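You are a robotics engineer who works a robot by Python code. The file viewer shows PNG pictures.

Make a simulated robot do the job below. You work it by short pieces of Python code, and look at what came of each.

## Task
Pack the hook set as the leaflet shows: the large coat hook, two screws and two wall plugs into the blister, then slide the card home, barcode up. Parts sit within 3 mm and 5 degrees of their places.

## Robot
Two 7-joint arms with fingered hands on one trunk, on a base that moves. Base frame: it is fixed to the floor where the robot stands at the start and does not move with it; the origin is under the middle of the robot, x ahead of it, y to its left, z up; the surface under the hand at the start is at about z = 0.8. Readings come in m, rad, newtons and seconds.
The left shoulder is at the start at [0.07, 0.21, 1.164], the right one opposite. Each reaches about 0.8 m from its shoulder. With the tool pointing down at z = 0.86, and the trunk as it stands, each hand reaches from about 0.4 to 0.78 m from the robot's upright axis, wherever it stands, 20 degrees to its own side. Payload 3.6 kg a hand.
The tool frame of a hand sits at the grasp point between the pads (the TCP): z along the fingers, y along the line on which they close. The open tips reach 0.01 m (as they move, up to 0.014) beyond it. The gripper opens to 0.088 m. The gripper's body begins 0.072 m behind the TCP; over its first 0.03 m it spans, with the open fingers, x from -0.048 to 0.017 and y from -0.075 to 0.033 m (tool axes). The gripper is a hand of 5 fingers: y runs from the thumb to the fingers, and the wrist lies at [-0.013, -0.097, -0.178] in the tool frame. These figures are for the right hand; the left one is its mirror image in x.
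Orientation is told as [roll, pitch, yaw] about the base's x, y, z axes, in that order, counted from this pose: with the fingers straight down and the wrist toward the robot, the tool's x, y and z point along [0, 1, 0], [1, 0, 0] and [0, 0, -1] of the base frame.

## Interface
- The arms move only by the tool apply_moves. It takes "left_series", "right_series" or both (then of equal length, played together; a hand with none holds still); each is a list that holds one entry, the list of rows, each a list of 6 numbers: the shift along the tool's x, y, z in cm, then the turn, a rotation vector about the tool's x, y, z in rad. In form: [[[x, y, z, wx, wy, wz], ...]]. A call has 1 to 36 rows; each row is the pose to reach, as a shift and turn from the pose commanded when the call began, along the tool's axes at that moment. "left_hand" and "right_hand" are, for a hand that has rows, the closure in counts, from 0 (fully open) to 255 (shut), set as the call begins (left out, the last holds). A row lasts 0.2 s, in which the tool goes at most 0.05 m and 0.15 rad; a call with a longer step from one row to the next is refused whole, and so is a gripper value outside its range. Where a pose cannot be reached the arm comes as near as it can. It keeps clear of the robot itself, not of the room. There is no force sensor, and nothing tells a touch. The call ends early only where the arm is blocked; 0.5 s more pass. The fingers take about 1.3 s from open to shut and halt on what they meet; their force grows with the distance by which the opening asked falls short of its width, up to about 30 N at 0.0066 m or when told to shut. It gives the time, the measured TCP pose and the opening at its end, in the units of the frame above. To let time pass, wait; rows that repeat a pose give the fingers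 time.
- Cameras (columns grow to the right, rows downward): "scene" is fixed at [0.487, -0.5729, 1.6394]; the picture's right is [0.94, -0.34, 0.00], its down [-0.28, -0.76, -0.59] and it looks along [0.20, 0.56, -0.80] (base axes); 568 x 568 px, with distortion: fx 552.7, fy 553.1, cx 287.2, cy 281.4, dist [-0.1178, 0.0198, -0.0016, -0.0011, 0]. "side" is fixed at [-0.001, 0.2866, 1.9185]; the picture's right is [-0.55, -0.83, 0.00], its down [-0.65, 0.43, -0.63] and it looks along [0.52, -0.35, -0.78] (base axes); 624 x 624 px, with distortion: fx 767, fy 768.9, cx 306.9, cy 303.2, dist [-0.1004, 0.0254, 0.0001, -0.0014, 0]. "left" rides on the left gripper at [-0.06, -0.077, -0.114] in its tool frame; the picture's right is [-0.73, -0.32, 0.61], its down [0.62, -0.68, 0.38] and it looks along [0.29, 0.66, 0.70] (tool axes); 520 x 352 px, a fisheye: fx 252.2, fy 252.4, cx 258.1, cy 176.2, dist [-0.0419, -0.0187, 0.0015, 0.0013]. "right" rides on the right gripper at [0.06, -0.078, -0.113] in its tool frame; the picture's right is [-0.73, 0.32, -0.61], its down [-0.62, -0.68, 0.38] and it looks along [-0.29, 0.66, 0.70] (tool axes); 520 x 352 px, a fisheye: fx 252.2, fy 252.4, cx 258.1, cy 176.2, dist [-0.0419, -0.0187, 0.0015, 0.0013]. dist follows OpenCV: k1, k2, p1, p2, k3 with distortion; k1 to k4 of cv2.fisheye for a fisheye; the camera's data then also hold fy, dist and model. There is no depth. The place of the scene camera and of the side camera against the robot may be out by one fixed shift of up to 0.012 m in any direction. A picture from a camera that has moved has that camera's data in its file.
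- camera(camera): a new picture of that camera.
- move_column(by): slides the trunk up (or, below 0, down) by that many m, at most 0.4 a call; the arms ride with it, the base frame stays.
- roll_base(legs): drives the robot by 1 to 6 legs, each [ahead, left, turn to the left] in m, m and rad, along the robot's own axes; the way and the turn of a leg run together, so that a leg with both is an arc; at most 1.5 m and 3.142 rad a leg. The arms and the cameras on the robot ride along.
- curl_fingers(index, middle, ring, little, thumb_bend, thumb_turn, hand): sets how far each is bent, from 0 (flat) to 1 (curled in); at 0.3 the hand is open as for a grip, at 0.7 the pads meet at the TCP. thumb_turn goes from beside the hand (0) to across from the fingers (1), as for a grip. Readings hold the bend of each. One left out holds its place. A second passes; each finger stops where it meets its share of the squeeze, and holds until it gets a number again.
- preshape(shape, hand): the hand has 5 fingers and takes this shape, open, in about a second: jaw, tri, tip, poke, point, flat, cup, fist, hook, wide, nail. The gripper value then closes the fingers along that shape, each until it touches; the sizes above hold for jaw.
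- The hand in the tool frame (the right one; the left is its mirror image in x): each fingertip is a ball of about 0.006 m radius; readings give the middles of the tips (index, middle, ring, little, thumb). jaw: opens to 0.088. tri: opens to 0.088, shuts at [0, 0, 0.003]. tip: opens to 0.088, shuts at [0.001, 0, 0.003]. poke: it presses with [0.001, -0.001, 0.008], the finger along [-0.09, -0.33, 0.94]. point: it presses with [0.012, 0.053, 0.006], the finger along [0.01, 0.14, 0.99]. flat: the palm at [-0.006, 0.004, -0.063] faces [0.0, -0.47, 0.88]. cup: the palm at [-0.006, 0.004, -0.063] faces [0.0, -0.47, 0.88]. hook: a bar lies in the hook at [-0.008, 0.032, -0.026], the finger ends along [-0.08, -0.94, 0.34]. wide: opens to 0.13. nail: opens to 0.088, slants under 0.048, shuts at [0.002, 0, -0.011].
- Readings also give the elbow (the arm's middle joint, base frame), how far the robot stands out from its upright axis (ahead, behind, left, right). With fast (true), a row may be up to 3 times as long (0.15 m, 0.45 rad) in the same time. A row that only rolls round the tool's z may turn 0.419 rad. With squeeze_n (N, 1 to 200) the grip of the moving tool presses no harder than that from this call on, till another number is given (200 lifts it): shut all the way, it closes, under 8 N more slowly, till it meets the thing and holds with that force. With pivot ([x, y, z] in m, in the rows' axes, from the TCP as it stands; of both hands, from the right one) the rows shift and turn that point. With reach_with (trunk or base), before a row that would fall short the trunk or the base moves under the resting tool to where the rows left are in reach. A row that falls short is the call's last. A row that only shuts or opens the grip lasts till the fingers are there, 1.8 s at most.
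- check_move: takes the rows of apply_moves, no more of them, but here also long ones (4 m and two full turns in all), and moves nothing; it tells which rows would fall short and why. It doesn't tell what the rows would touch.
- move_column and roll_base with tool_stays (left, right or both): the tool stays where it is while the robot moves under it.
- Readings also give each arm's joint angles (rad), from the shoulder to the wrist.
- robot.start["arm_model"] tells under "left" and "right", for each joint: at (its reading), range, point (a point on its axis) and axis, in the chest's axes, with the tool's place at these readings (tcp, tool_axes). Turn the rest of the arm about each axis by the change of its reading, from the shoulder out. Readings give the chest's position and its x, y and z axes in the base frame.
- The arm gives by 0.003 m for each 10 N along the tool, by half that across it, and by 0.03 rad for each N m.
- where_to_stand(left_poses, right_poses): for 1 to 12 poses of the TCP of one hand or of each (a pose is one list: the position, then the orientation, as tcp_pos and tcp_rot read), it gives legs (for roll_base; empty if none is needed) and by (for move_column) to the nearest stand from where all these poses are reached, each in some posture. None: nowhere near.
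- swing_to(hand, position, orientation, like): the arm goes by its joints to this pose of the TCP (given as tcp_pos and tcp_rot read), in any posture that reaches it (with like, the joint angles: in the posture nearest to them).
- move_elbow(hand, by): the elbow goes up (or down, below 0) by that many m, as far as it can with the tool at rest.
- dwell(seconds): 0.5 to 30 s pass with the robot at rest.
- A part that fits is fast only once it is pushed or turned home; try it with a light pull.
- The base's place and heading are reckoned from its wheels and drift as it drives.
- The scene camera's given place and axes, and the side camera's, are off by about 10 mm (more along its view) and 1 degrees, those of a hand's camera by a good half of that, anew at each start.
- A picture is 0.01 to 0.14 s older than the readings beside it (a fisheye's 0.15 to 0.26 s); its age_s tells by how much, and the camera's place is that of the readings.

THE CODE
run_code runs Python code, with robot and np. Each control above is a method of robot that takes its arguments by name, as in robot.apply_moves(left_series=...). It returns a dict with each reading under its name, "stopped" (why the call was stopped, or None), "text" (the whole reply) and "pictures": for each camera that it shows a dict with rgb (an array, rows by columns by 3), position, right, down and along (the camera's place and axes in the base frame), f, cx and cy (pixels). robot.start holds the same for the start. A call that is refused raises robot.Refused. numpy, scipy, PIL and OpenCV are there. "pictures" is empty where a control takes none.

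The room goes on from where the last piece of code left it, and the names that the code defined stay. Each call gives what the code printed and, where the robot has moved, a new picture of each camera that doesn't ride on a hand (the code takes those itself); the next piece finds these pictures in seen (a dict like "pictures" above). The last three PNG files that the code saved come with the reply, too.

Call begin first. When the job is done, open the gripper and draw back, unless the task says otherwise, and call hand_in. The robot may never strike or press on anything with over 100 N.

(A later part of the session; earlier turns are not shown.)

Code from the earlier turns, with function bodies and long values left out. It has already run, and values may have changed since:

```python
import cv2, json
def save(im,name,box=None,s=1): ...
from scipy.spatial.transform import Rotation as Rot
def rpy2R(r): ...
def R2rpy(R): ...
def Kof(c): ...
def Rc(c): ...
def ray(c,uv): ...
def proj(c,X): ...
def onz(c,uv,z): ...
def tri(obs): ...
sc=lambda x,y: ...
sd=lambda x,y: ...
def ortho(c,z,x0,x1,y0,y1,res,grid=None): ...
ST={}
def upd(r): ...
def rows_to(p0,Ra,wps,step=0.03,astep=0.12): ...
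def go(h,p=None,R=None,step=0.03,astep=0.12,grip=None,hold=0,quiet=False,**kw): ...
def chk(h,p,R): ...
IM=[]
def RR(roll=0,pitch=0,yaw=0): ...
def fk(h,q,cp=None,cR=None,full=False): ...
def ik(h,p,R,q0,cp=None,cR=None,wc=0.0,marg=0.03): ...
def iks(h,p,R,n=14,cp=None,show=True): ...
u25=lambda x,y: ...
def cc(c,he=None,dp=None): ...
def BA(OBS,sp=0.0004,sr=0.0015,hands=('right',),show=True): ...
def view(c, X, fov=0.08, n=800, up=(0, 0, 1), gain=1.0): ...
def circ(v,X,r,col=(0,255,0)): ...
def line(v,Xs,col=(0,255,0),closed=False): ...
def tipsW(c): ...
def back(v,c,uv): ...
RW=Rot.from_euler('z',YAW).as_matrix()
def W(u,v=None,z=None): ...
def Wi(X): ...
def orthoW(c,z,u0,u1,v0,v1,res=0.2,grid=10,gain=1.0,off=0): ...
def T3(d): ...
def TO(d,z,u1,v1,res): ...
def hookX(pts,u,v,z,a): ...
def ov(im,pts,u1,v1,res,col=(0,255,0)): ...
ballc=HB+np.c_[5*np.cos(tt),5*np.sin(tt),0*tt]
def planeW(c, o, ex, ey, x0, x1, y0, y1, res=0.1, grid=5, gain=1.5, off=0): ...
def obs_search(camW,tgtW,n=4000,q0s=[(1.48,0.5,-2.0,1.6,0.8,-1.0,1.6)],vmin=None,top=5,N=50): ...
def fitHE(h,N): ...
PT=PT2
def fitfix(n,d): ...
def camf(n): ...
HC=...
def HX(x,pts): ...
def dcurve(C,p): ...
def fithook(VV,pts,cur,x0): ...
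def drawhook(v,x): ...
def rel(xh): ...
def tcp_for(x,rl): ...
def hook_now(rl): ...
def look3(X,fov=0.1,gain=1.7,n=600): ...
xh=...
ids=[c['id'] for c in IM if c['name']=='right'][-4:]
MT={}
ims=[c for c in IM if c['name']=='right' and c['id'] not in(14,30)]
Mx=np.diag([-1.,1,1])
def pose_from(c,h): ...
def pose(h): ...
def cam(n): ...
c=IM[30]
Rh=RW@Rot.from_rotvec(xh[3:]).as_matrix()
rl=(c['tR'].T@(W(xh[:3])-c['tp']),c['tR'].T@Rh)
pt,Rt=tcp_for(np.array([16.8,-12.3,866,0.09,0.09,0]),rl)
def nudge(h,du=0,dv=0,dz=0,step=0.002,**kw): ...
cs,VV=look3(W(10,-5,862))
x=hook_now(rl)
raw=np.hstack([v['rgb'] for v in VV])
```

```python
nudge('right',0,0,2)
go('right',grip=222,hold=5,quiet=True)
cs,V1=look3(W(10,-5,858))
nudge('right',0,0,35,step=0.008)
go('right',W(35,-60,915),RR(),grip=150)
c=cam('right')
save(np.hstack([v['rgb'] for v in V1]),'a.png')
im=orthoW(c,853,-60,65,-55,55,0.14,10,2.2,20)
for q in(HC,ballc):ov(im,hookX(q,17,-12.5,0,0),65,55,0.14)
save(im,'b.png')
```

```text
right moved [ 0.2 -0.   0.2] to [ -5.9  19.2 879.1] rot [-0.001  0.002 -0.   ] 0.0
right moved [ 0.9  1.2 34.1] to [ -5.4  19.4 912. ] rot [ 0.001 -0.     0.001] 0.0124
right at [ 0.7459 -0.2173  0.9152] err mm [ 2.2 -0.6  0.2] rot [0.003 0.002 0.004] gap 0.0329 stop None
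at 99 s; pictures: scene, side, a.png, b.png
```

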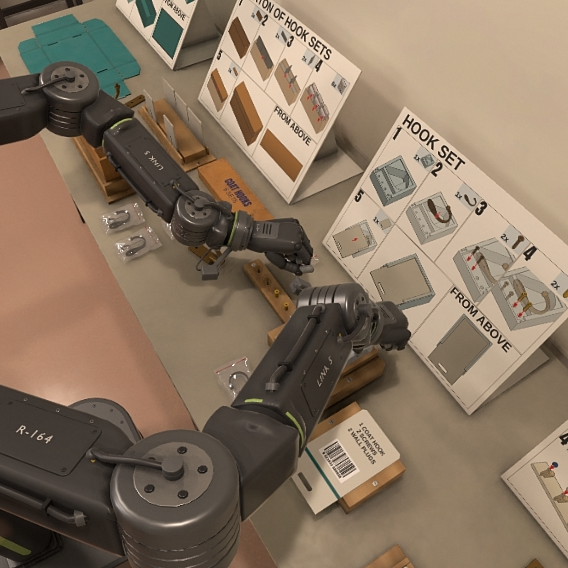

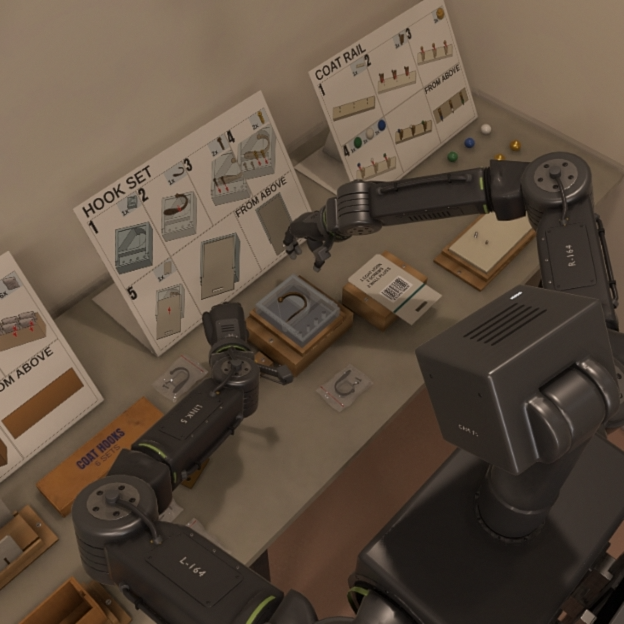

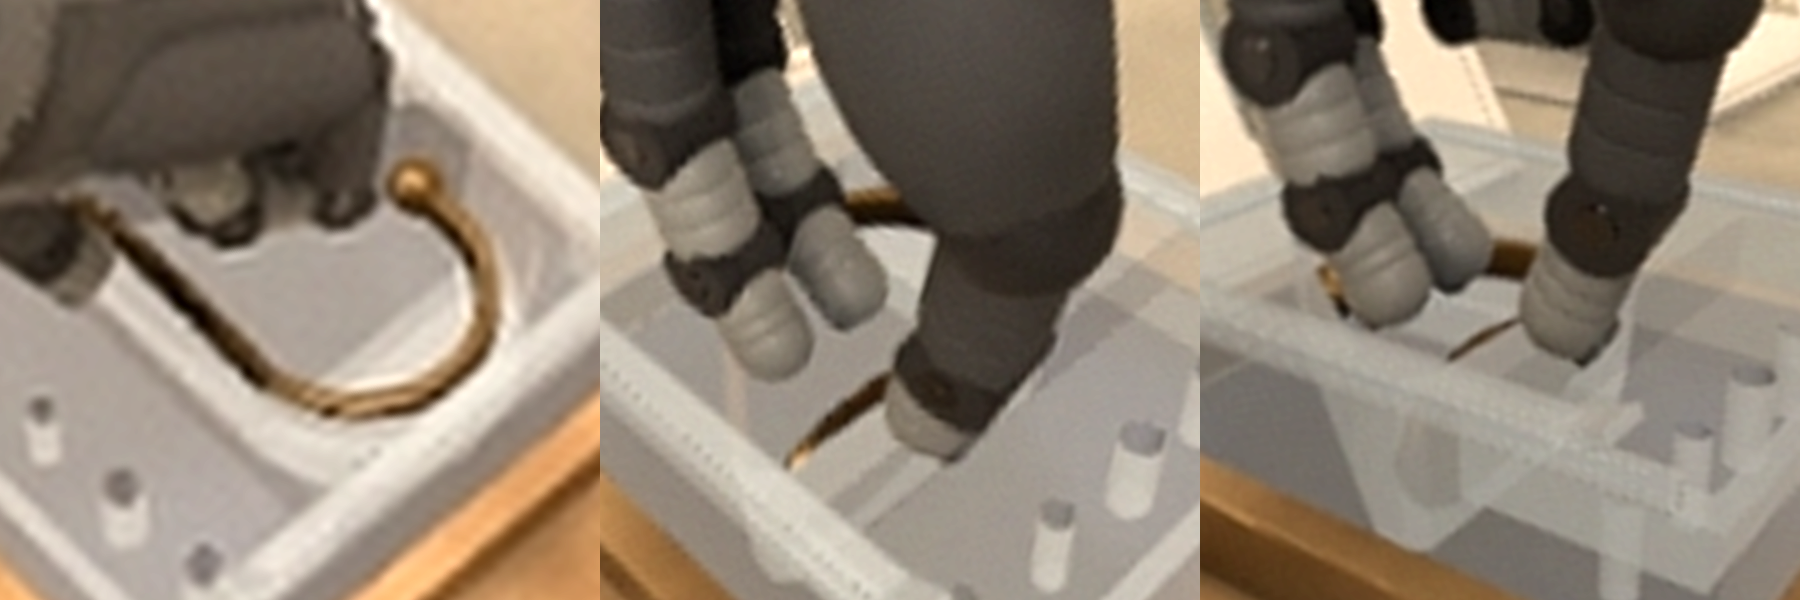

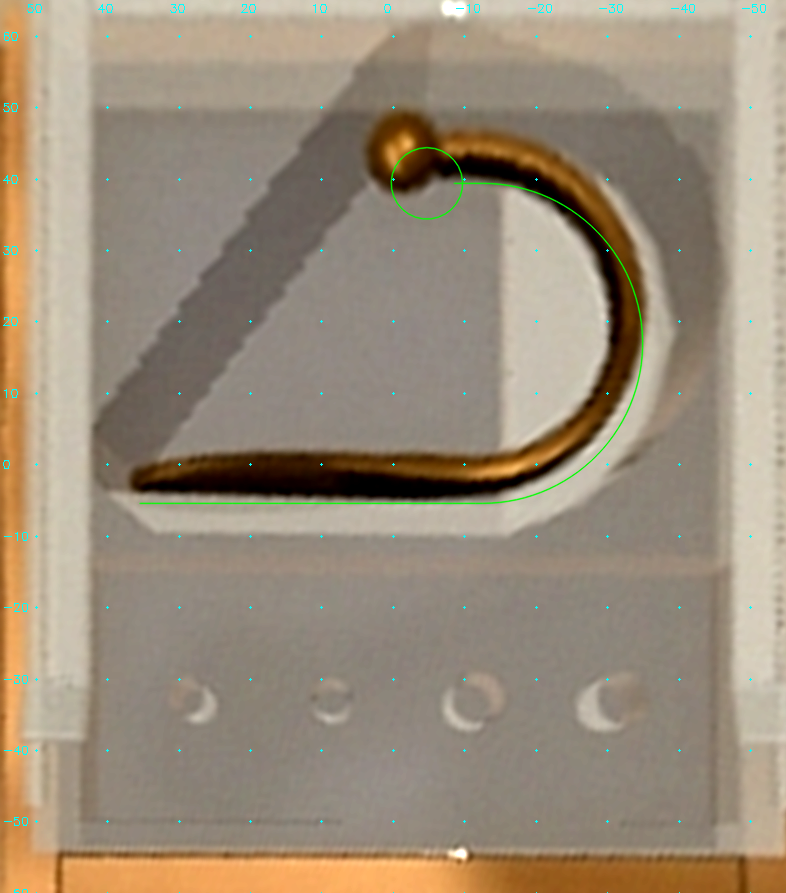

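```python
def silver(c,k,half=7,res=0.2):
    x=Wi(PT[k]);uv=proj(cc(c),PT[k])[0]
    if not(8<uv[0]<c['rgb'].shape[1]-8 and 8<uv[1]<c['rgb'].shape[0]-8):return None
    im=orthoW(c,x[2],x[0]-half,x[0]+half,x[1]-half,x[1]+half,res,0).astype(float)
    s=im[...,2]/(im[...,0]+1);bg=np.percentile(s,30)
    if bg>0.62:return None
    m=((s>bg+0.5*(0.85-bg))).astype(np.uint8);m=cv2.morphologyEx(m,cv2.MORPH_CLOSE,np.ones((7,7),np.uint8))
    n,lab,st,ce=cv2.connectedComponentsWithStats(m);best=None
    for j in range(1,n):
        a=st[j,4]*res**2
        if 18<a<55 and st[j,0]>0 and st[j,1]>0 and st[j,0]+st[j,2]<m.shape[1] and st[j,1]+st[j,3]<m.shape[0]:
            best=np.array([x[0]+half-ce[j][1]*res,x[1]+half-ce[j][0]*res,x[2]])
    return best
def lm(c): return {k:np.round((b-Wi(PT[k]))[:2],1) for k in'ABCDE' for b in[silver(c,k)] if b is not None}
for i in(1,7,9,11,20,22):print(i,lm(IM[i]))
print('last',lm(c),c['age_s'],Wi(c['tp']))
upd(robot.dwell(seconds=1));c=cam('right');print('after dwell',lm(c),Wi(c['tp']))
ha=[c]
for p,R in[(W(75,-40,905),RR(yaw=0.25,pitch=0.2,roll=-0.2)),(W(100,-10,915),RR(yaw=0.6,pitch=0.3))]:
    go('right',p,R);c=cam('right');print('now',lm(c),Wi(c['tp']))
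    upd(robot.dwell(seconds=1));c=cam('right');print('after dwell',lm(c),Wi(c['tp']));ha.append(c)
save(np.hstack([orthoW(c,856,-45,65,-50,50,0.17,10,2.2,20) for c in ha]),'a.png')
```

```text
1 {'B': array([-0.2,  0.1]), 'C': array([-0.5, -0. ])}
7 {'A': array([-0.1, -0.3]), 'B': array([-0.3, -0.4]), 'C': array([-0.3, -0.1]), 'D': array([-0.1, -0.1])}
9 {'B': array([-0.3, -0.2]), 'C': array([-0.4, -0.2]), 'D': array([-0.1, -0.1]), 'E': array([-0., -0.])}
11 {'A': array([-0.4,  0.1]), 'B': array([-0.2,  0.4])}
20 {'A': array([1. , 0.4]), 'B': array([-0.2,  0.5])}
22 {'B': array([0.7, 0.2]), 'C': array([-0.2,  0.7])}
last {'B': array([ 1.8, -1.2]), 'C': array([ 1.6, -1.4]), 'D': array([ 1.7, -2.1])} 0.16 [ 37.0417 -61.0455 915.2028]
after dwell {'B': array([-0.4, -1.2]), 'C': array([-0.5, -1.1]), 'D': array([-0.3, -1.7])} [ 36.054  -62.9394 915.4991]
right at [ 0.7784 -0.1861  0.9042] err mm [ 0.4  2.1 -0.8] rot [ 0.009 -0.001  0.003] gap 0.0329 stop None
now {'B': array([ 0.1, -1.4]), 'C': array([ 0.1, -1.3])} [ 75.8283 -38.0284 904.2334]
after dwell {'B': array([-0.1, -1.4]), 'C': array([-0. , -1.3])} [ 75.9526 -38.6566 904.3588]
right at [ 0.7956 -0.1529  0.914 ] err mm [ 0.   0.4 -1. ] rot [ 0.001 -0.004  0.004] gap 0.0329 stop None
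now {'B': array([-1.3, -0.9]), 'C': array([-1.2, -1. ]), 'D': array([-0.9, -1.2])} [100.124   -9.6188 913.9857]
after dwell {'B': array([-0.4, -0.3]), 'C': array([-0.4, -0.5]), 'D': array([-0.4, -0.6])} [100.4701  -9.5239 913.768 ]
at 105 s; pictures: scene, side, a.png
```

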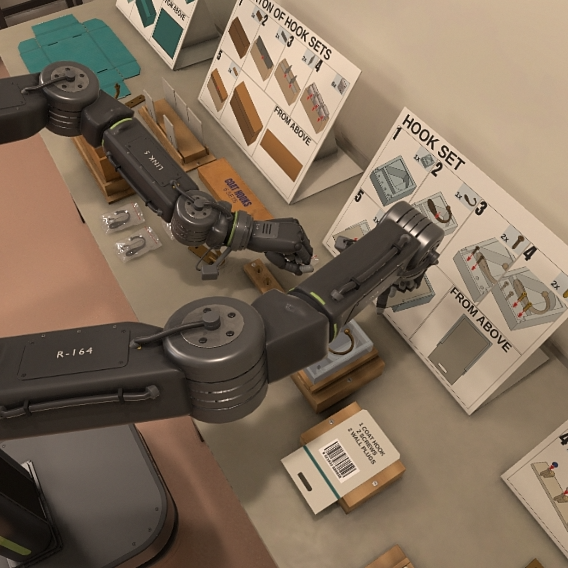

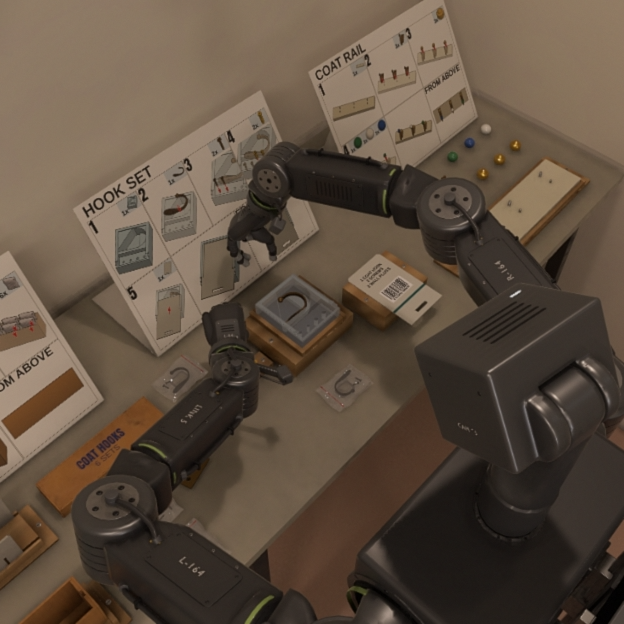

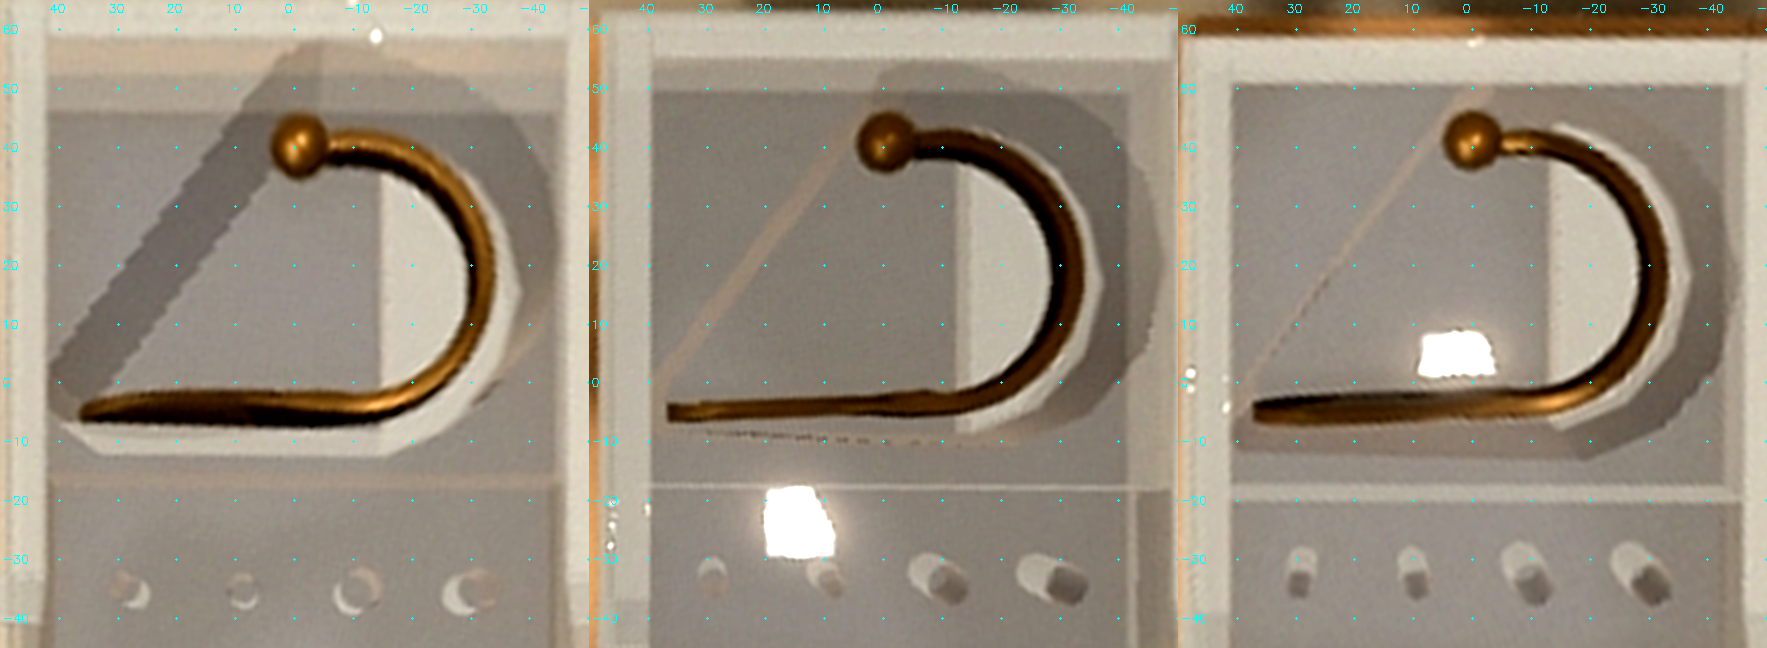

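```python
RLo=rpy2R([0.05,-0.6,-0.45]);pLo=W(40,115,895)
go('right',W(-20,-10,920),RR())
upd(robot.preshape(shape='tip',hand='right'))
go('left',W(30,180,930),RLo);go('left',W(30,345,930),RLo);go('left',W(35,345,900),RLo);print(ST['left_joint angles'])
go('right',W(-4,120,905),RR(),grip=205)
go('right',W(-4,208,870),RR())
go('right',W(-4,208,842),RR(),step=0.01)
def refine(c,show=False):
    d=lm(c)
    if not d: print('no landmarks',c['name']);return c
    e=np.median(list(d.values()),0);dp=np.zeros(6);dp[:3]=-RW@np.r_[e+[0.25,0],0]/1000;c['dp']=c.get('dp',np.zeros(6))+dp
    if show:print(c['name'],d)
    return c
def look2(X,fov=0.06,n=750,gain=1.8,wait=0.6,show=True):
    if wait:upd(robot.dwell(seconds=wait))
    cs=[refine(cam('right'),show),refine(cam('left'),show)];return cs,[view(c,X,fov,n,gain=gain) for c in cs]
def tipsW(c): return c['tp']+c.get('dp',np.zeros(6))[:3]+c['tips']@c['tR'].T
cs,VV=look2(W(-4,208,830))
T=tipsW(cs[0]);print(Wi(T[[0,4]]),ST['right_fingertips'])
for v in VV:
    circ(v,T[0],0.006);circ(v,T[4],0.007);circ(v,PT['S1'],0.0003,(255,0,0))
save(np.hstack([v['rgb'] for v in VV]),'a.png');save(cs[1],'b.png',None,2)
```

```text
right at [ 0.6776 -0.1793  0.9193] err mm [-1.2  1.3 -0.7] rot [-0.003  0.004 -0.005] gap 0.0329 stop None
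left at [0.6837 0.0153 0.9285] err mm [-0.4 -0.5 -1.5] rot [-0.    -0.001  0.002] gap 0.0 stop None
left at [0.6488 0.1769 0.9313] err mm [2.3 0.5 1.3] rot [-0.004  0.    -0.001] gap 0.0 stop None
left at [0.6501 0.1783 0.9005] err mm [-1.3  0.7  0.5] rot [ 0.006 -0.001 -0.   ] gap 0.0 stop None
[1.311, 0.887, -1.78, 1.808, -0.293, -0.353, 1.669]
right at [ 0.6632 -0.0523  0.9032] err mm [-1.4 -1.9 -1.8] rot [-0.003  0.003 -0.003] gap 0.0155 stop None
right at [0.647  0.0354 0.87  ] err mm [2.4 0.1 0. ] rot [-0.001 -0.005  0.002] gap 0.0155 stop None
right at [0.6421 0.0369 0.8433] err mm [-2.6  1.6  1.3] rot [0.002 0.003 0.003] gap 0.0155 stop None
right {'A': array([ 0.4, -0.4])}
left {'A': array([0.7, 0.5])}
[[  7.4177 209.8957 840.2638]
 [-21.782  210.002  840.6291]] [[-0.0007, 0.0144, 0.003], [-0.0067, -0.0024, -0.0392], [-0.0211, -0.0063, -0.0466], [-0.0308, -0.0073, -0.0518], [-0.0005, -0.0148, 0.0027]]
at 117 s; pictures: scene, side, a.png, b.png
```

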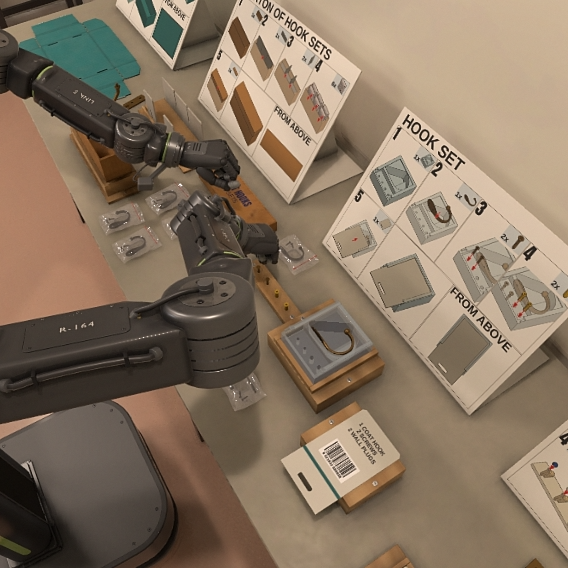

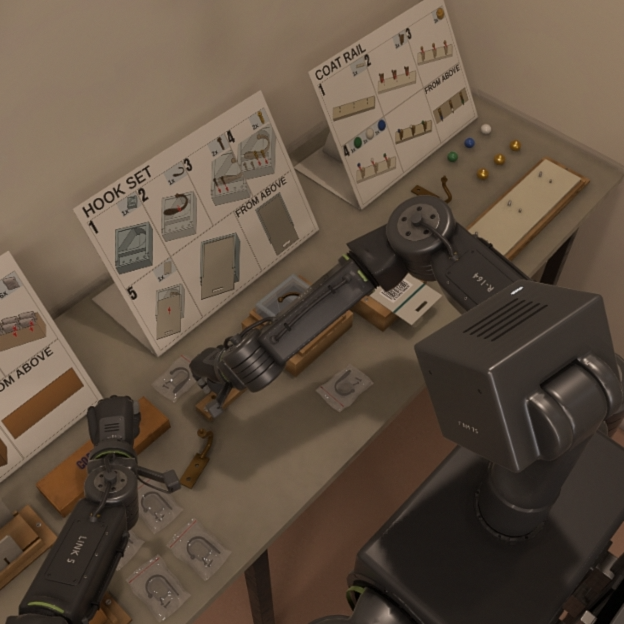

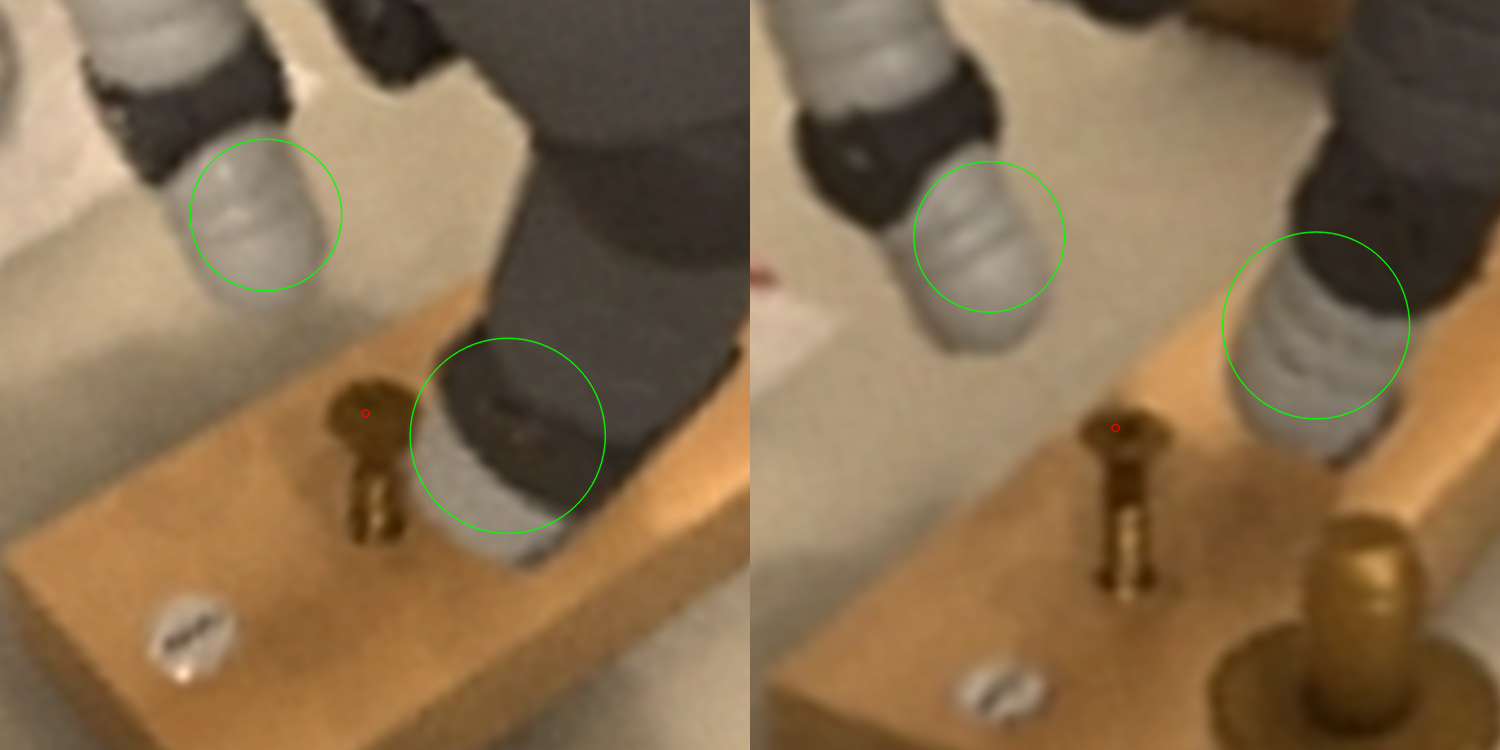

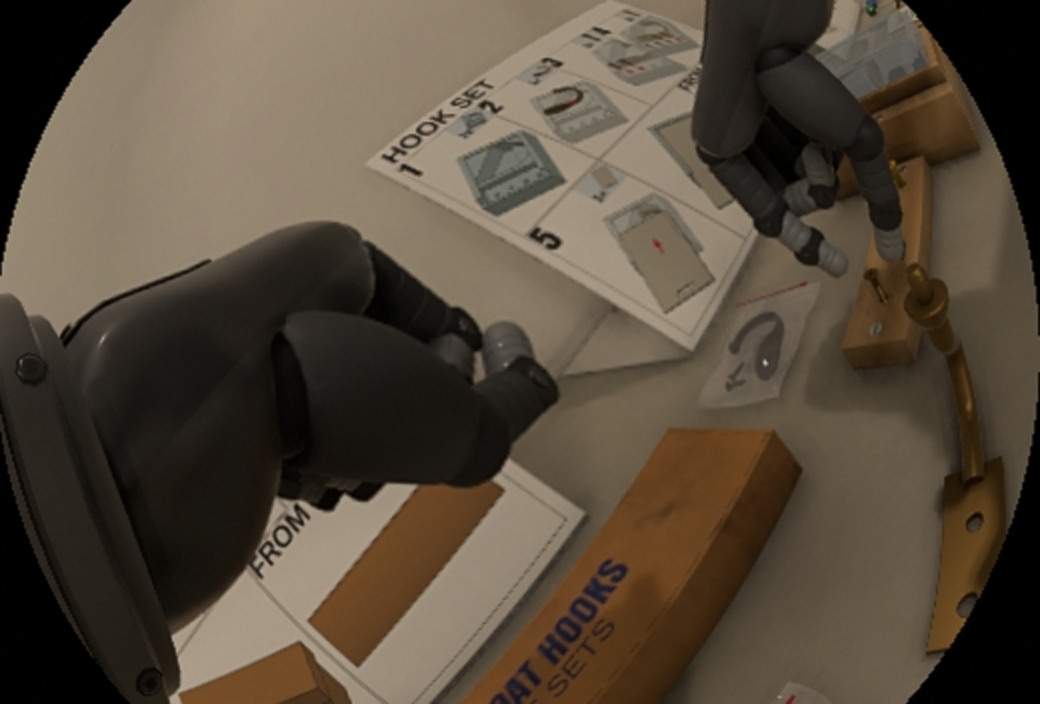

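```python
def TV(VV,ps):
    X,e=tri(list(zip(VV,ps)));return Wi(X),np.round(np.abs(e).max(),1)
def tool_of(c,x): return c['tR'].T@(W(x)-c['tp']-c.get('dp',np.zeros(6))[:3])*1000
for n,ps in[('index',[(255,255),(235,290)]),('thumb',[(492,482),(562,378)]),('head',[(374,412),(377,428)]),('foot',[(377,528),(377,582)]),('A',[(191,636),(252,692)])]:
    x,e=TV(VV,ps);print(n,np.round(x,1),e,np.round(tool_of(cs[0],x),1))
_go=go
def gos(h,p=None,R=None,**kw):
    r=_go(h,p,R,quiet=True,**kw);upd(robot.dwell(seconds=0.6));p1,R1=pose(h)
    if p is not None: print(h,'at',np.round(Wi(p1),1),'err',np.round(Wi(p1)-Wi(p),1),'rot',np.round(RW.T@Rot.from_matrix(R1@R.T).as_rotvec(),3) if R is not None else '',ST[h+'_finger_gap'],r['stopped'])
    return r
for t in[(-4,208,842),(-4,208,838),(-3,208,838),(-3,207,838),(-4,208,838)]:
    gos('right',W(*t),RR(),step=0.005);c=cam('right');print(lm(c),np.round(Wi(ST['right_tcp_pos']),1))
```

```text
index [  7.5 210.9 836. ] 2.4 [ 0.3 14.5  7.2]
thumb [-22.4 211.7 837.1] 0.9 [  1.2 -15.4   6.2]
head [ -4.  207.9 825. ] 1.9 [-2.7  3.  18.2]
foot [ -4.2 207.9 809.8] 0.1 [-2.8  2.9 33.5]
A [ -4.4 227.6 811.3] 1.2 [16.9  2.7 32. ]
right at [ -3.  208.5 841.9] err [ 1.   0.5 -0.1] rot [-0.002 -0.003 -0.006] 0.0155 None
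{'A': array([ 0.1, -0. ])} [ -2.9 207.8 842. ]
right at [ -2.1 205.7 839.6] err [ 1.9 -2.3  1.6] rot [-0.005 -0.001  0.003] 0.0155 None
{'A': array([ 1.9, -2. ])} [ -1.9 205.3 839.1]
right at [ -4.6 208.6 836.2] err [-1.6  0.6 -1.8] rot [0.    0.007 0.002] 0.0155 None
{'A': array([ 0.2, -0.9])} [ -4.5 209.5 837.7]
right at [ -2.2 207.9 837.7] err [ 0.8  0.9 -0.3] rot [ 0.002 -0.004 -0.006] 0.0155 None
{'A': array([0.9, 0.1])} [ -2.8 206.8 839.4]
right at [ -5.2 206.4 838.6] err [-1.2 -1.6  0.6] rot [ 0.002 -0.005  0.002] 0.0155 None
{'A': array([-0. , -1.7])} [ -4.4 207.  839.2]
at 123 s; pictures: scene, side
```

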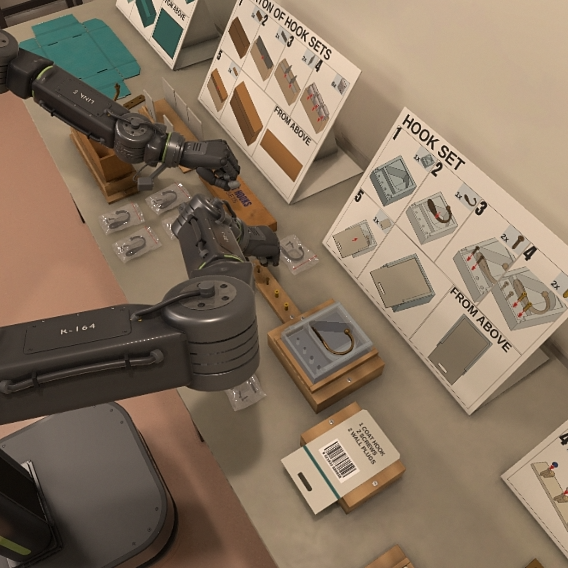

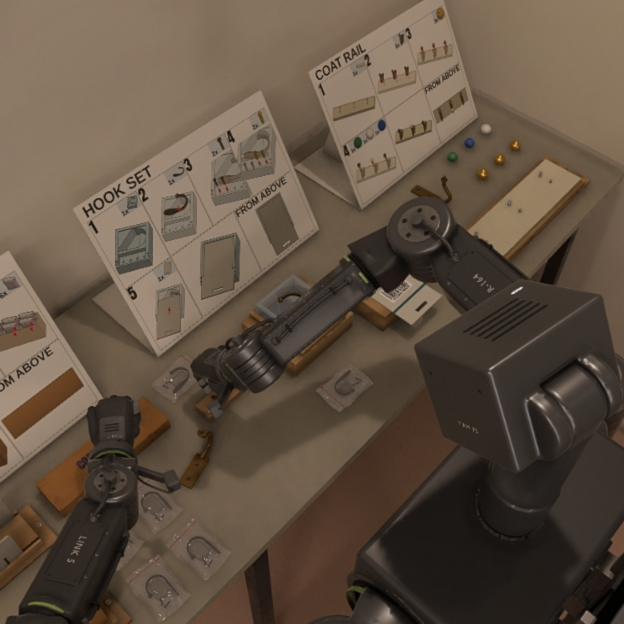

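```python
_pose=pose
CMD={h:_pose(h) for h in('left','right')};LOG={'left':[],'right':[]}
def sample(h):
    p,R=_pose(h);p2=np.array(ST[h+'_tcp_pos']);R2=rpy2R(ST[h+'_tcp_rot']);pc,Rq=CMD[h]
    d=np.r_[(p+p2)/2-pc,(Rot.from_matrix(R@Rq.T).as_rotvec()+Rot.from_matrix(R2@Rq.T).as_rotvec())/2]
    if not LOG[h] or np.abs(LOG[h][-1][2]-d).max()>2e-4 or np.abs(LOG[h][-1][0]-pc).max()>1e-5: LOG[h].append((pc,Rq,d))
    return d
def off(h,p=None,R=None):
    if p is None:p,R=CMD[h]
    L=LOG[h][-60:]
    w=np.array([0.02+np.exp(-0.5*(np.linalg.norm(a-p)/0.05)**2-0.5*(Rot.from_matrix(b@R.T).magnitude()/0.3)**2) for a,b,d in L])
    D=np.array([d for a,b,d in L]);w=w*(np.linalg.norm(D[:,:3]-np.median(D[:,:3],0),axis=1)<0.004)+1e-9
    return (w[:,None]*D).sum(0)/w.sum()
def pose(h):
    p,R=CMD[h];o=off(h);return p+o[:3],Rot.from_rotvec(o[3:]).as_matrix()@R
def raw(h,p,R,step=0.03,astep=0.12,grip=None,hold=0,**kw):
    p0,Ra=CMD[h];rows=rows_to(p0,Ra,[(p,R)],step,astep);rows+=[rows[-1]]*hold
    if len(rows)>36:
        rv=Rot.from_matrix(Ra.T@R).as_rotvec()
        r=raw(h,(p0+np.array(p))/2,Ra@Rot.from_rotvec(rv/2).as_matrix(),step,astep,grip,0,**kw)
        return raw(h,p,R,step,astep,None,hold,**kw)
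    a={h+'_series':[rows]}
    if grip is not None:a[h+'_hand']=int(grip)
    r=upd(robot.apply_moves(**a,**kw));CMD[h]=(np.array(p,float),R)
    if r['stopped'] or any('out of reach' in k for k in r):
        print(r['text']);CMD[h]=_pose(h);LOG[h].clear();sample(h);raise RuntimeError('stopped/short')
    return sample(h)
def go(h,p=None,R=None,quiet=False,**kw):
    p0,Ra=pose(h);keep=p is None and R is None
    if p is None:p=p0
    if R is None:R=Ra
    if keep:pc,Rq=CMD[h]
    else:
        o=off(h,np.array(p),R);pc,Rq=np.array(p)-o[:3],Rot.from_rotvec(-o[3:]).as_matrix()@R
    o=off(h,pc,Rq);d=raw(h,pc,Rq,**kw)
    if not quiet:print(h,np.round(Wi(p),1),'reading-est',np.round(RW.T@(d-o)[:3]*1000,1),np.round(RW.T@(d-o)[3:],3),'gap',ST[h+'_finger_gap'])
def nudge(h,du=0,dv=0,dz=0,step=0.002,rot=None,about=None,quiet=False,**kw):
    p,R=CMD[h];D=Rot.from_rotvec(RW@np.array(rot,float)).as_matrix() if rot is not None else np.eye(3)
    o=off(h);a=p if about is None else W(about)-o[:3]
    d=raw(h,a+D@(p-a)+RW@np.array([du,dv,dz])/1000,D@R,step=step,**kw)
    if not quiet:print(h,np.round(Wi(pose(h)[0]),1),'reading-est',np.round(RW.T@(d-o)[:3]*1000,1),'gap',ST[h+'_finger_gap'])
def cam(n):
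    r=robot.camera(camera=n); upd(r); c=dict(r['pictures'][n]); c['name']=n
    c['position']=np.array(c['position'])
    if n in MT:
        p,R=pose(n);M=R@MT[n][1];c.update(tp=p,tR=R,position=p+R@MT[n][0],right=M[:,0],down=M[:,1],along=M[:,2],tips=np.array(ST[n+'_fingertips']))
    c['id']=len(IM); IM.append(c); return c
sample('left');sample('right')
for d in[(0,0,2),(1,0,0),(0,1,0),(-1,0,0),(0,-1,0),(0,0,-2),(0.5,0,0),(-0.5,0,0)]:
    nudge('right',*d);nudge('left',*d,quiet=True);c=cam('right');print('    ',lm(c),lm(cam('left')))
print(off('right'),off('left'))
```

```text
right [ -4.4 207.2 840.9] reading-est [0.8 1.1 0.1] gap 0.0155
     {'A': array([ 0.6, -0.4])} {'A': array([0.9, 0.8])}
right [ -3.5 207.4 841. ] reading-est [-0.5  0.6  0.1] gap 0.0155
     {'A': array([ 1.6, -0.4])} {'A': array([1. , 0.9])}
right [ -3.5 208.3 840.6] reading-est [ 0.1 -0.6 -1.2] gap 0.0155
     {'A': array([ 0.7, -0.7])} {'A': array([1.3, 2. ])}
right [ -4.4 208.4 840.7] reading-est [0.3 0.8 0.4] gap 0.0155
     {'A': array([ 0.6, -1.3])} {'A': array([-0.6,  1.5])}
right [ -4.5 207.5 840.8] reading-est [-0.2  0.7  0.3] gap 0.0155
     {'A': array([ 1. , -0.3])} {'A': array([0.6, 0.9])}
right [ -4.5 207.6 839. ] reading-est [0.2 0.2 1.2] gap 0.0155
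     {'A': array([ 1.2, -0.9])} {'A': array([0.7, 1.5])}
right [ -3.9 207.5 838.9] reading-est [ 0.5 -0.6 -0.2] gap 0.0155
     {'A': array([ 1.6, -0.6])} {'A': array([1.1, 0.7])}
right [ -4.3 207.4 838.9] reading-est [ 1.  -0.5 -0.4] gap 0.0155
     {'A': array([ 1.3, -0.8])} {'A': array([0.7, 0.7])}
[0.0006 0.0012 0.0003 0.0017 0.0017 0.001 ] [ 0.0011 -0.0005 -0.0002 -0.0016 -0.0011 -0.0008]
at 132 s; pictures: scene, side
```

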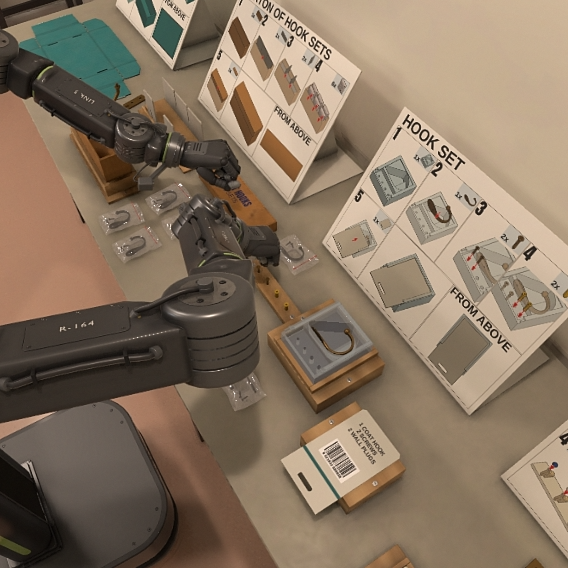

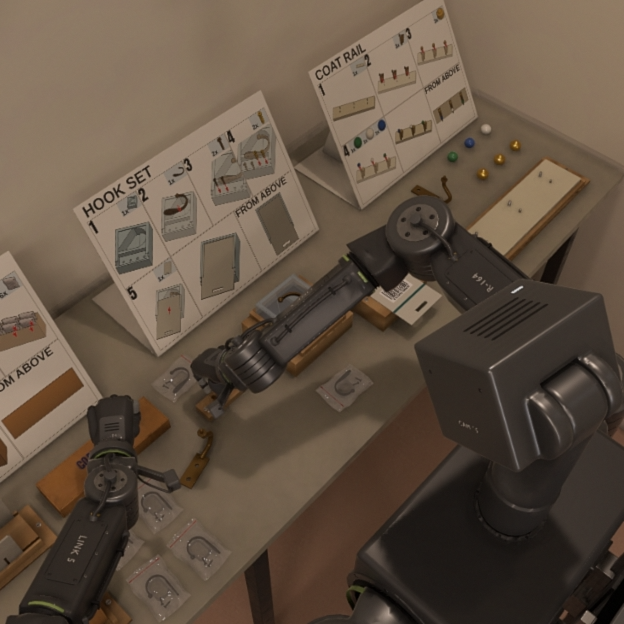

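```python
go('right',W(-2.9,206.6,829.3),RR(),step=0.004,grip=217,hold=2)
cs,VV=look2(W(-4,208,822),0.05)
save(np.hstack([v['rgb'] for v in VV]),'a.png');print(ST['right_fingertips'],Wi(cs[0]['tp']+cs[0]['dp'][:3]))
```

```text
right [ -2.9 206.6 829.3] reading-est [-0.5 -0.1  0.3] [-0.006  0.003  0.004] gap 0.0122
right {'A': array([ 1.5, -0.7])}
left {'A': array([0.8, 0.8])}
[[-0.0004, 0.0132, 0.004], [-0.0067, -0.0029, -0.0407], [-0.0206, -0.006, -0.0469], [-0.0308, -0.0073, -0.0518], [-0.0003, -0.0128, 0.0018]] [ -4.7043 207.293  829.3323]
at 134 s; pictures: scene, side, a.png
```

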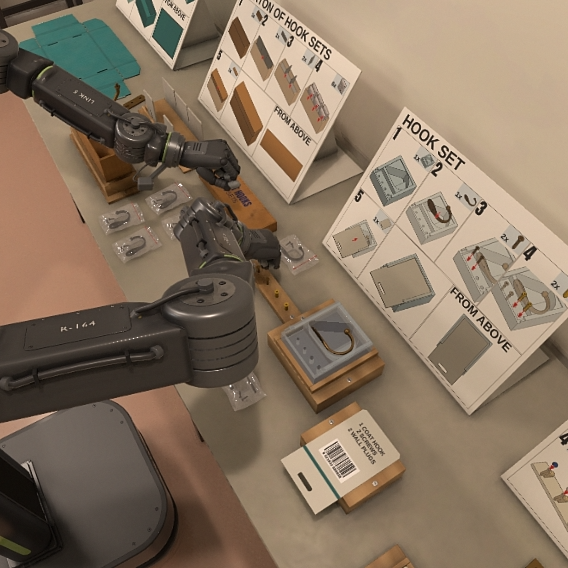

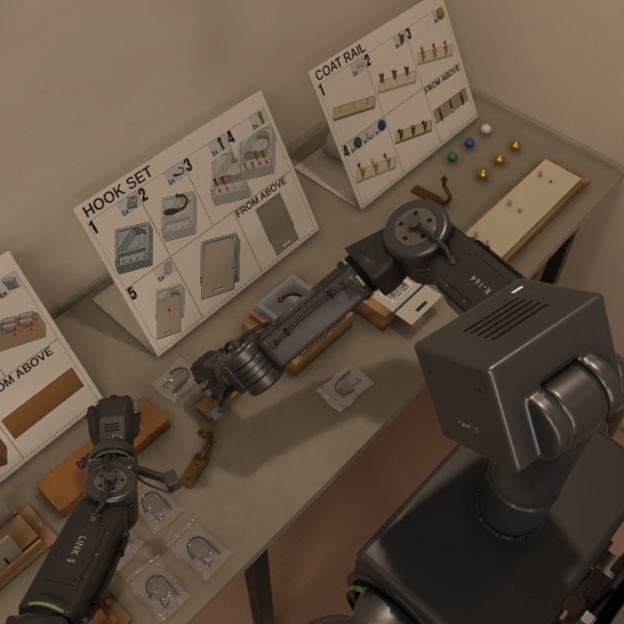

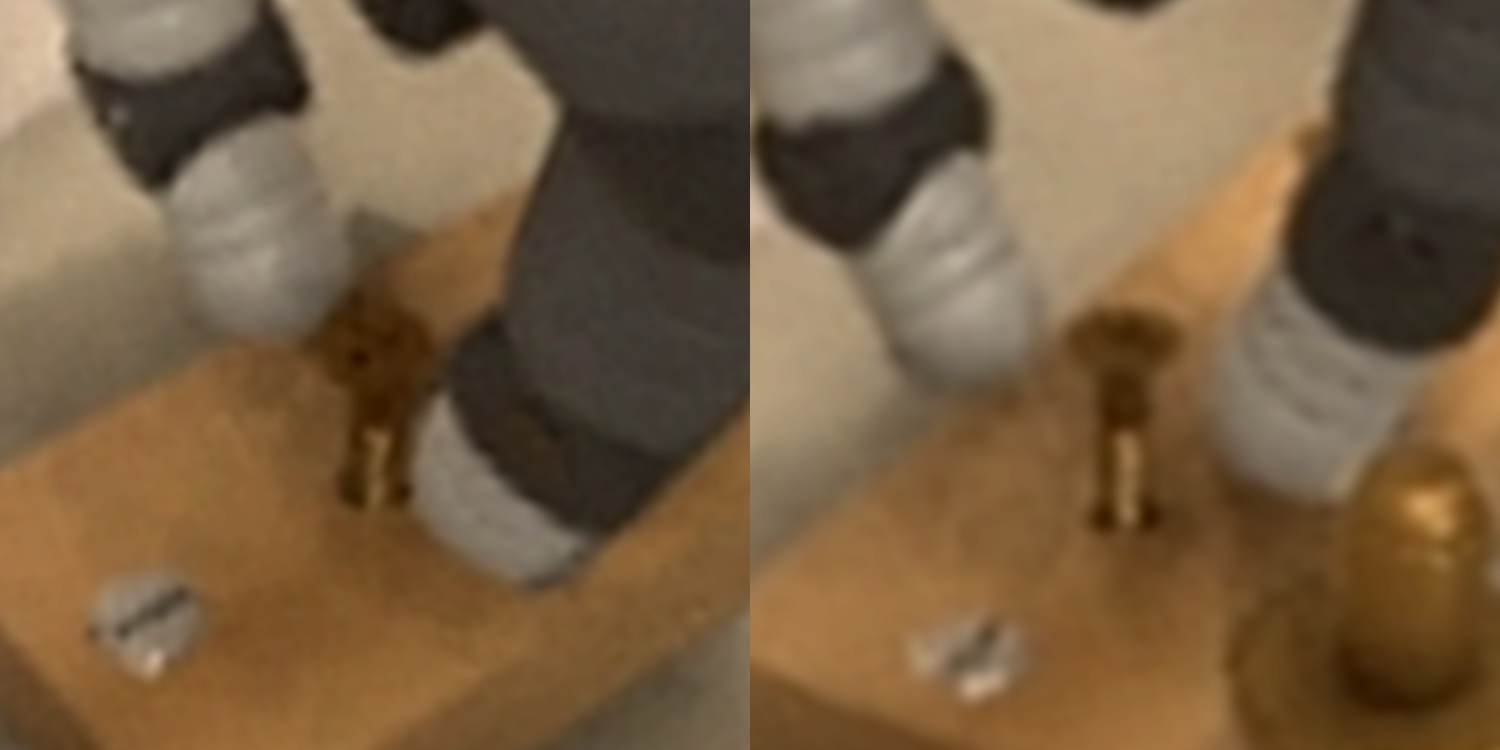

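```python
for n,ps in[('index',[(265,265),(213,318)]),('thumb',[(510,490),(560,405)]),('head',[(375,337),(376,335)])]:
    x,e=TV(VV,ps);print(n,np.round(x,1),e,np.round(tool_of(cs[0],x),1))
nudge('right',0.6,0,0)
go('right',grip=255,hold=10,squeeze_n=3)
cs,VV=look2(W(-4,208,822),0.05);print(ST['right_fingertips'],ST['right_bend'])
save(np.hstack([v['rgb'] for v in VV]),'a.png')
```

```text
index [  8.9 207.7 822.1] 2.0 [ 0.4 13.6  7.2]
thumb [-18.5 208.8 824.6] 2.7 [  1.5 -13.8   4.7]
head [ -3.7 207.6 824.9] 2.3 [0.3 1.  4.4]
right [ -2.4 206.6 829.4] reading-est [-0.3 -0.2  0.5] gap 0.0122
right [ -2.4 206.6 829.4] reading-est [-0.1 -0.1  0.4] [-0.005  0.001  0.003] gap 0.0026
right {'A': array([ 1.8, -0.8])}
left {'A': array([1. , 0.4])}
[[0.0016, 0.0046, 0.0031], [-0.0073, -0.0029, -0.0449], [-0.021, -0.0049, -0.0505], [-0.031, -0.007, -0.0552], [0.0001, -0.0057, 0.0018]] [0.7, 0.97, 0.99, 1.0, 0.68, 1.0]
at 137 s; pictures: scene, side, a.png
```

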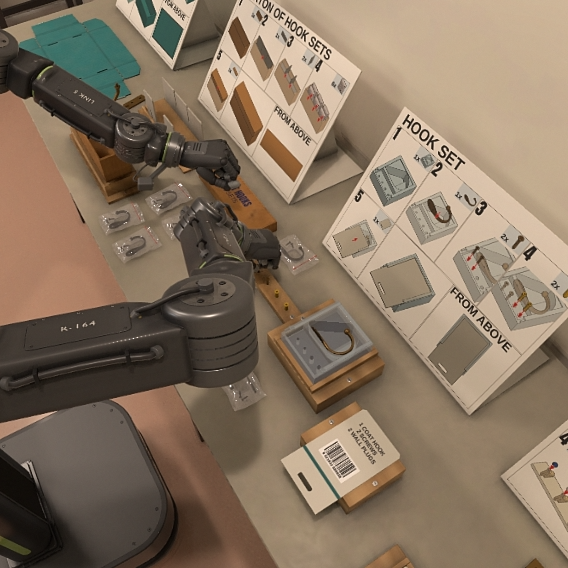

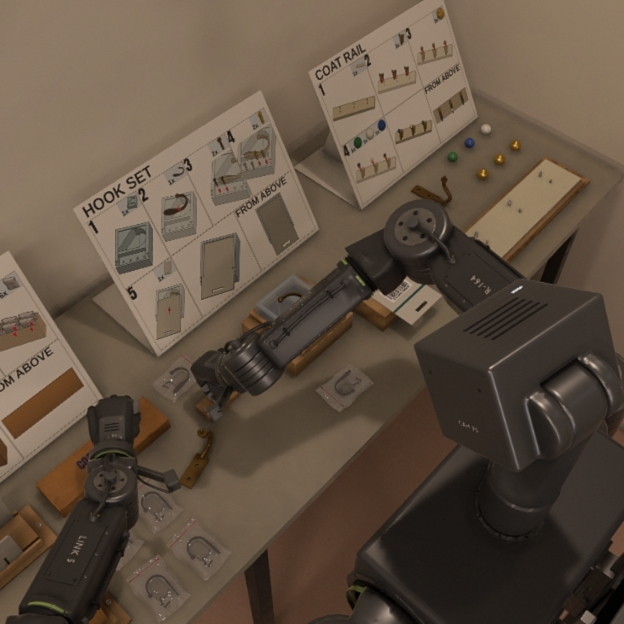

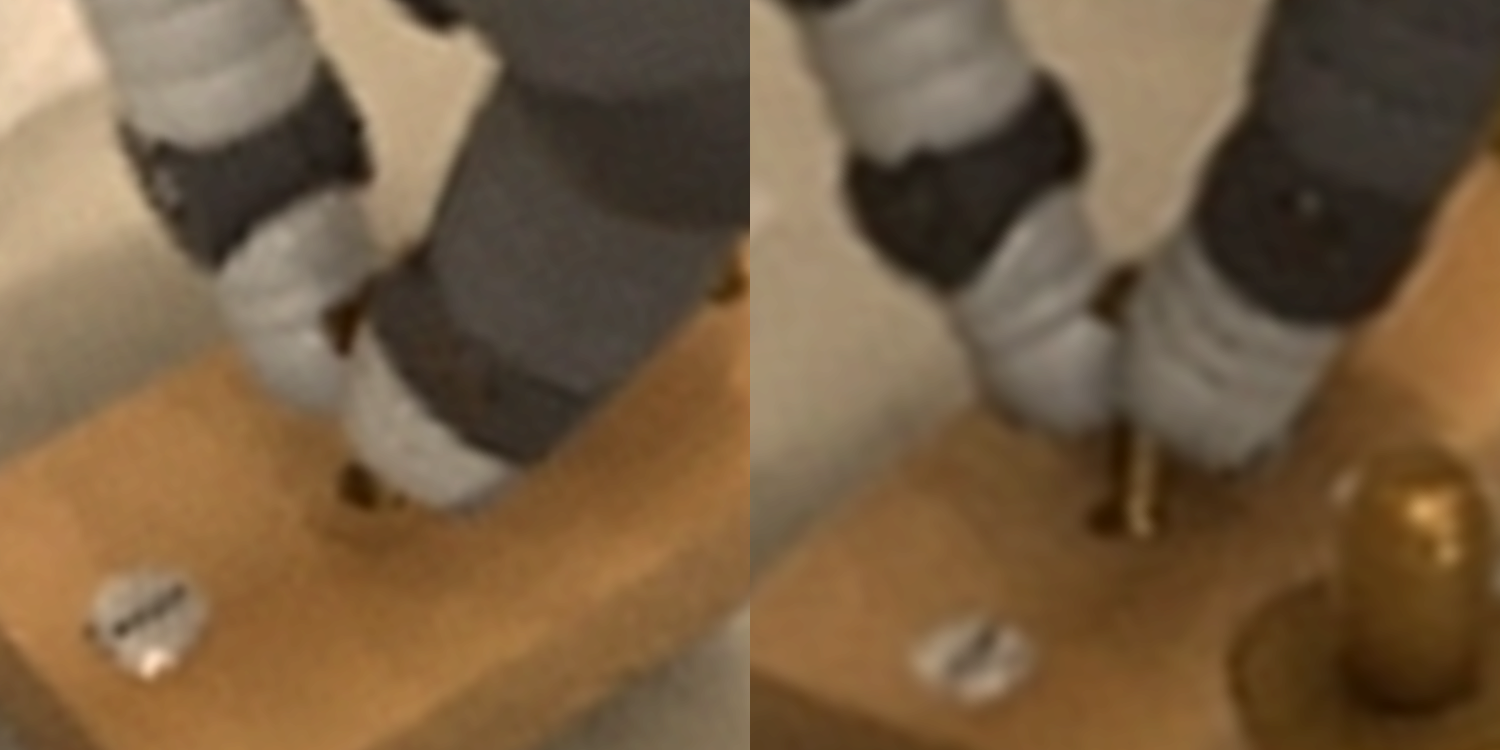

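```python
nudge('right',0,0,18,step=0.003)
cs,VV=look2(W(-4,208,832),0.05);print(ST['right_fingertips'],ST['right_bend'])
save(np.hstack([v['rgb'] for v in VV]),'a.png')
```

```text
right [ -2.5 206.6 847.4] reading-est [-1.2 -0.2 -0.4] gap 0.0002
right {'A': array([ 2.4, -0.5])}
left {'A': array([0.8, 0.6])}
[[0.001, 0.0037, 0.0025], [-0.0073, -0.0029, -0.0449], [-0.021, -0.0049, -0.0505], [-0.031, -0.007, -0.0552], [0.0011, -0.0062, 0.0023]] [0.7, 0.97, 0.99, 1.0, 0.69, 1.0]
at 140 s; pictures: scene, side, a.png
```

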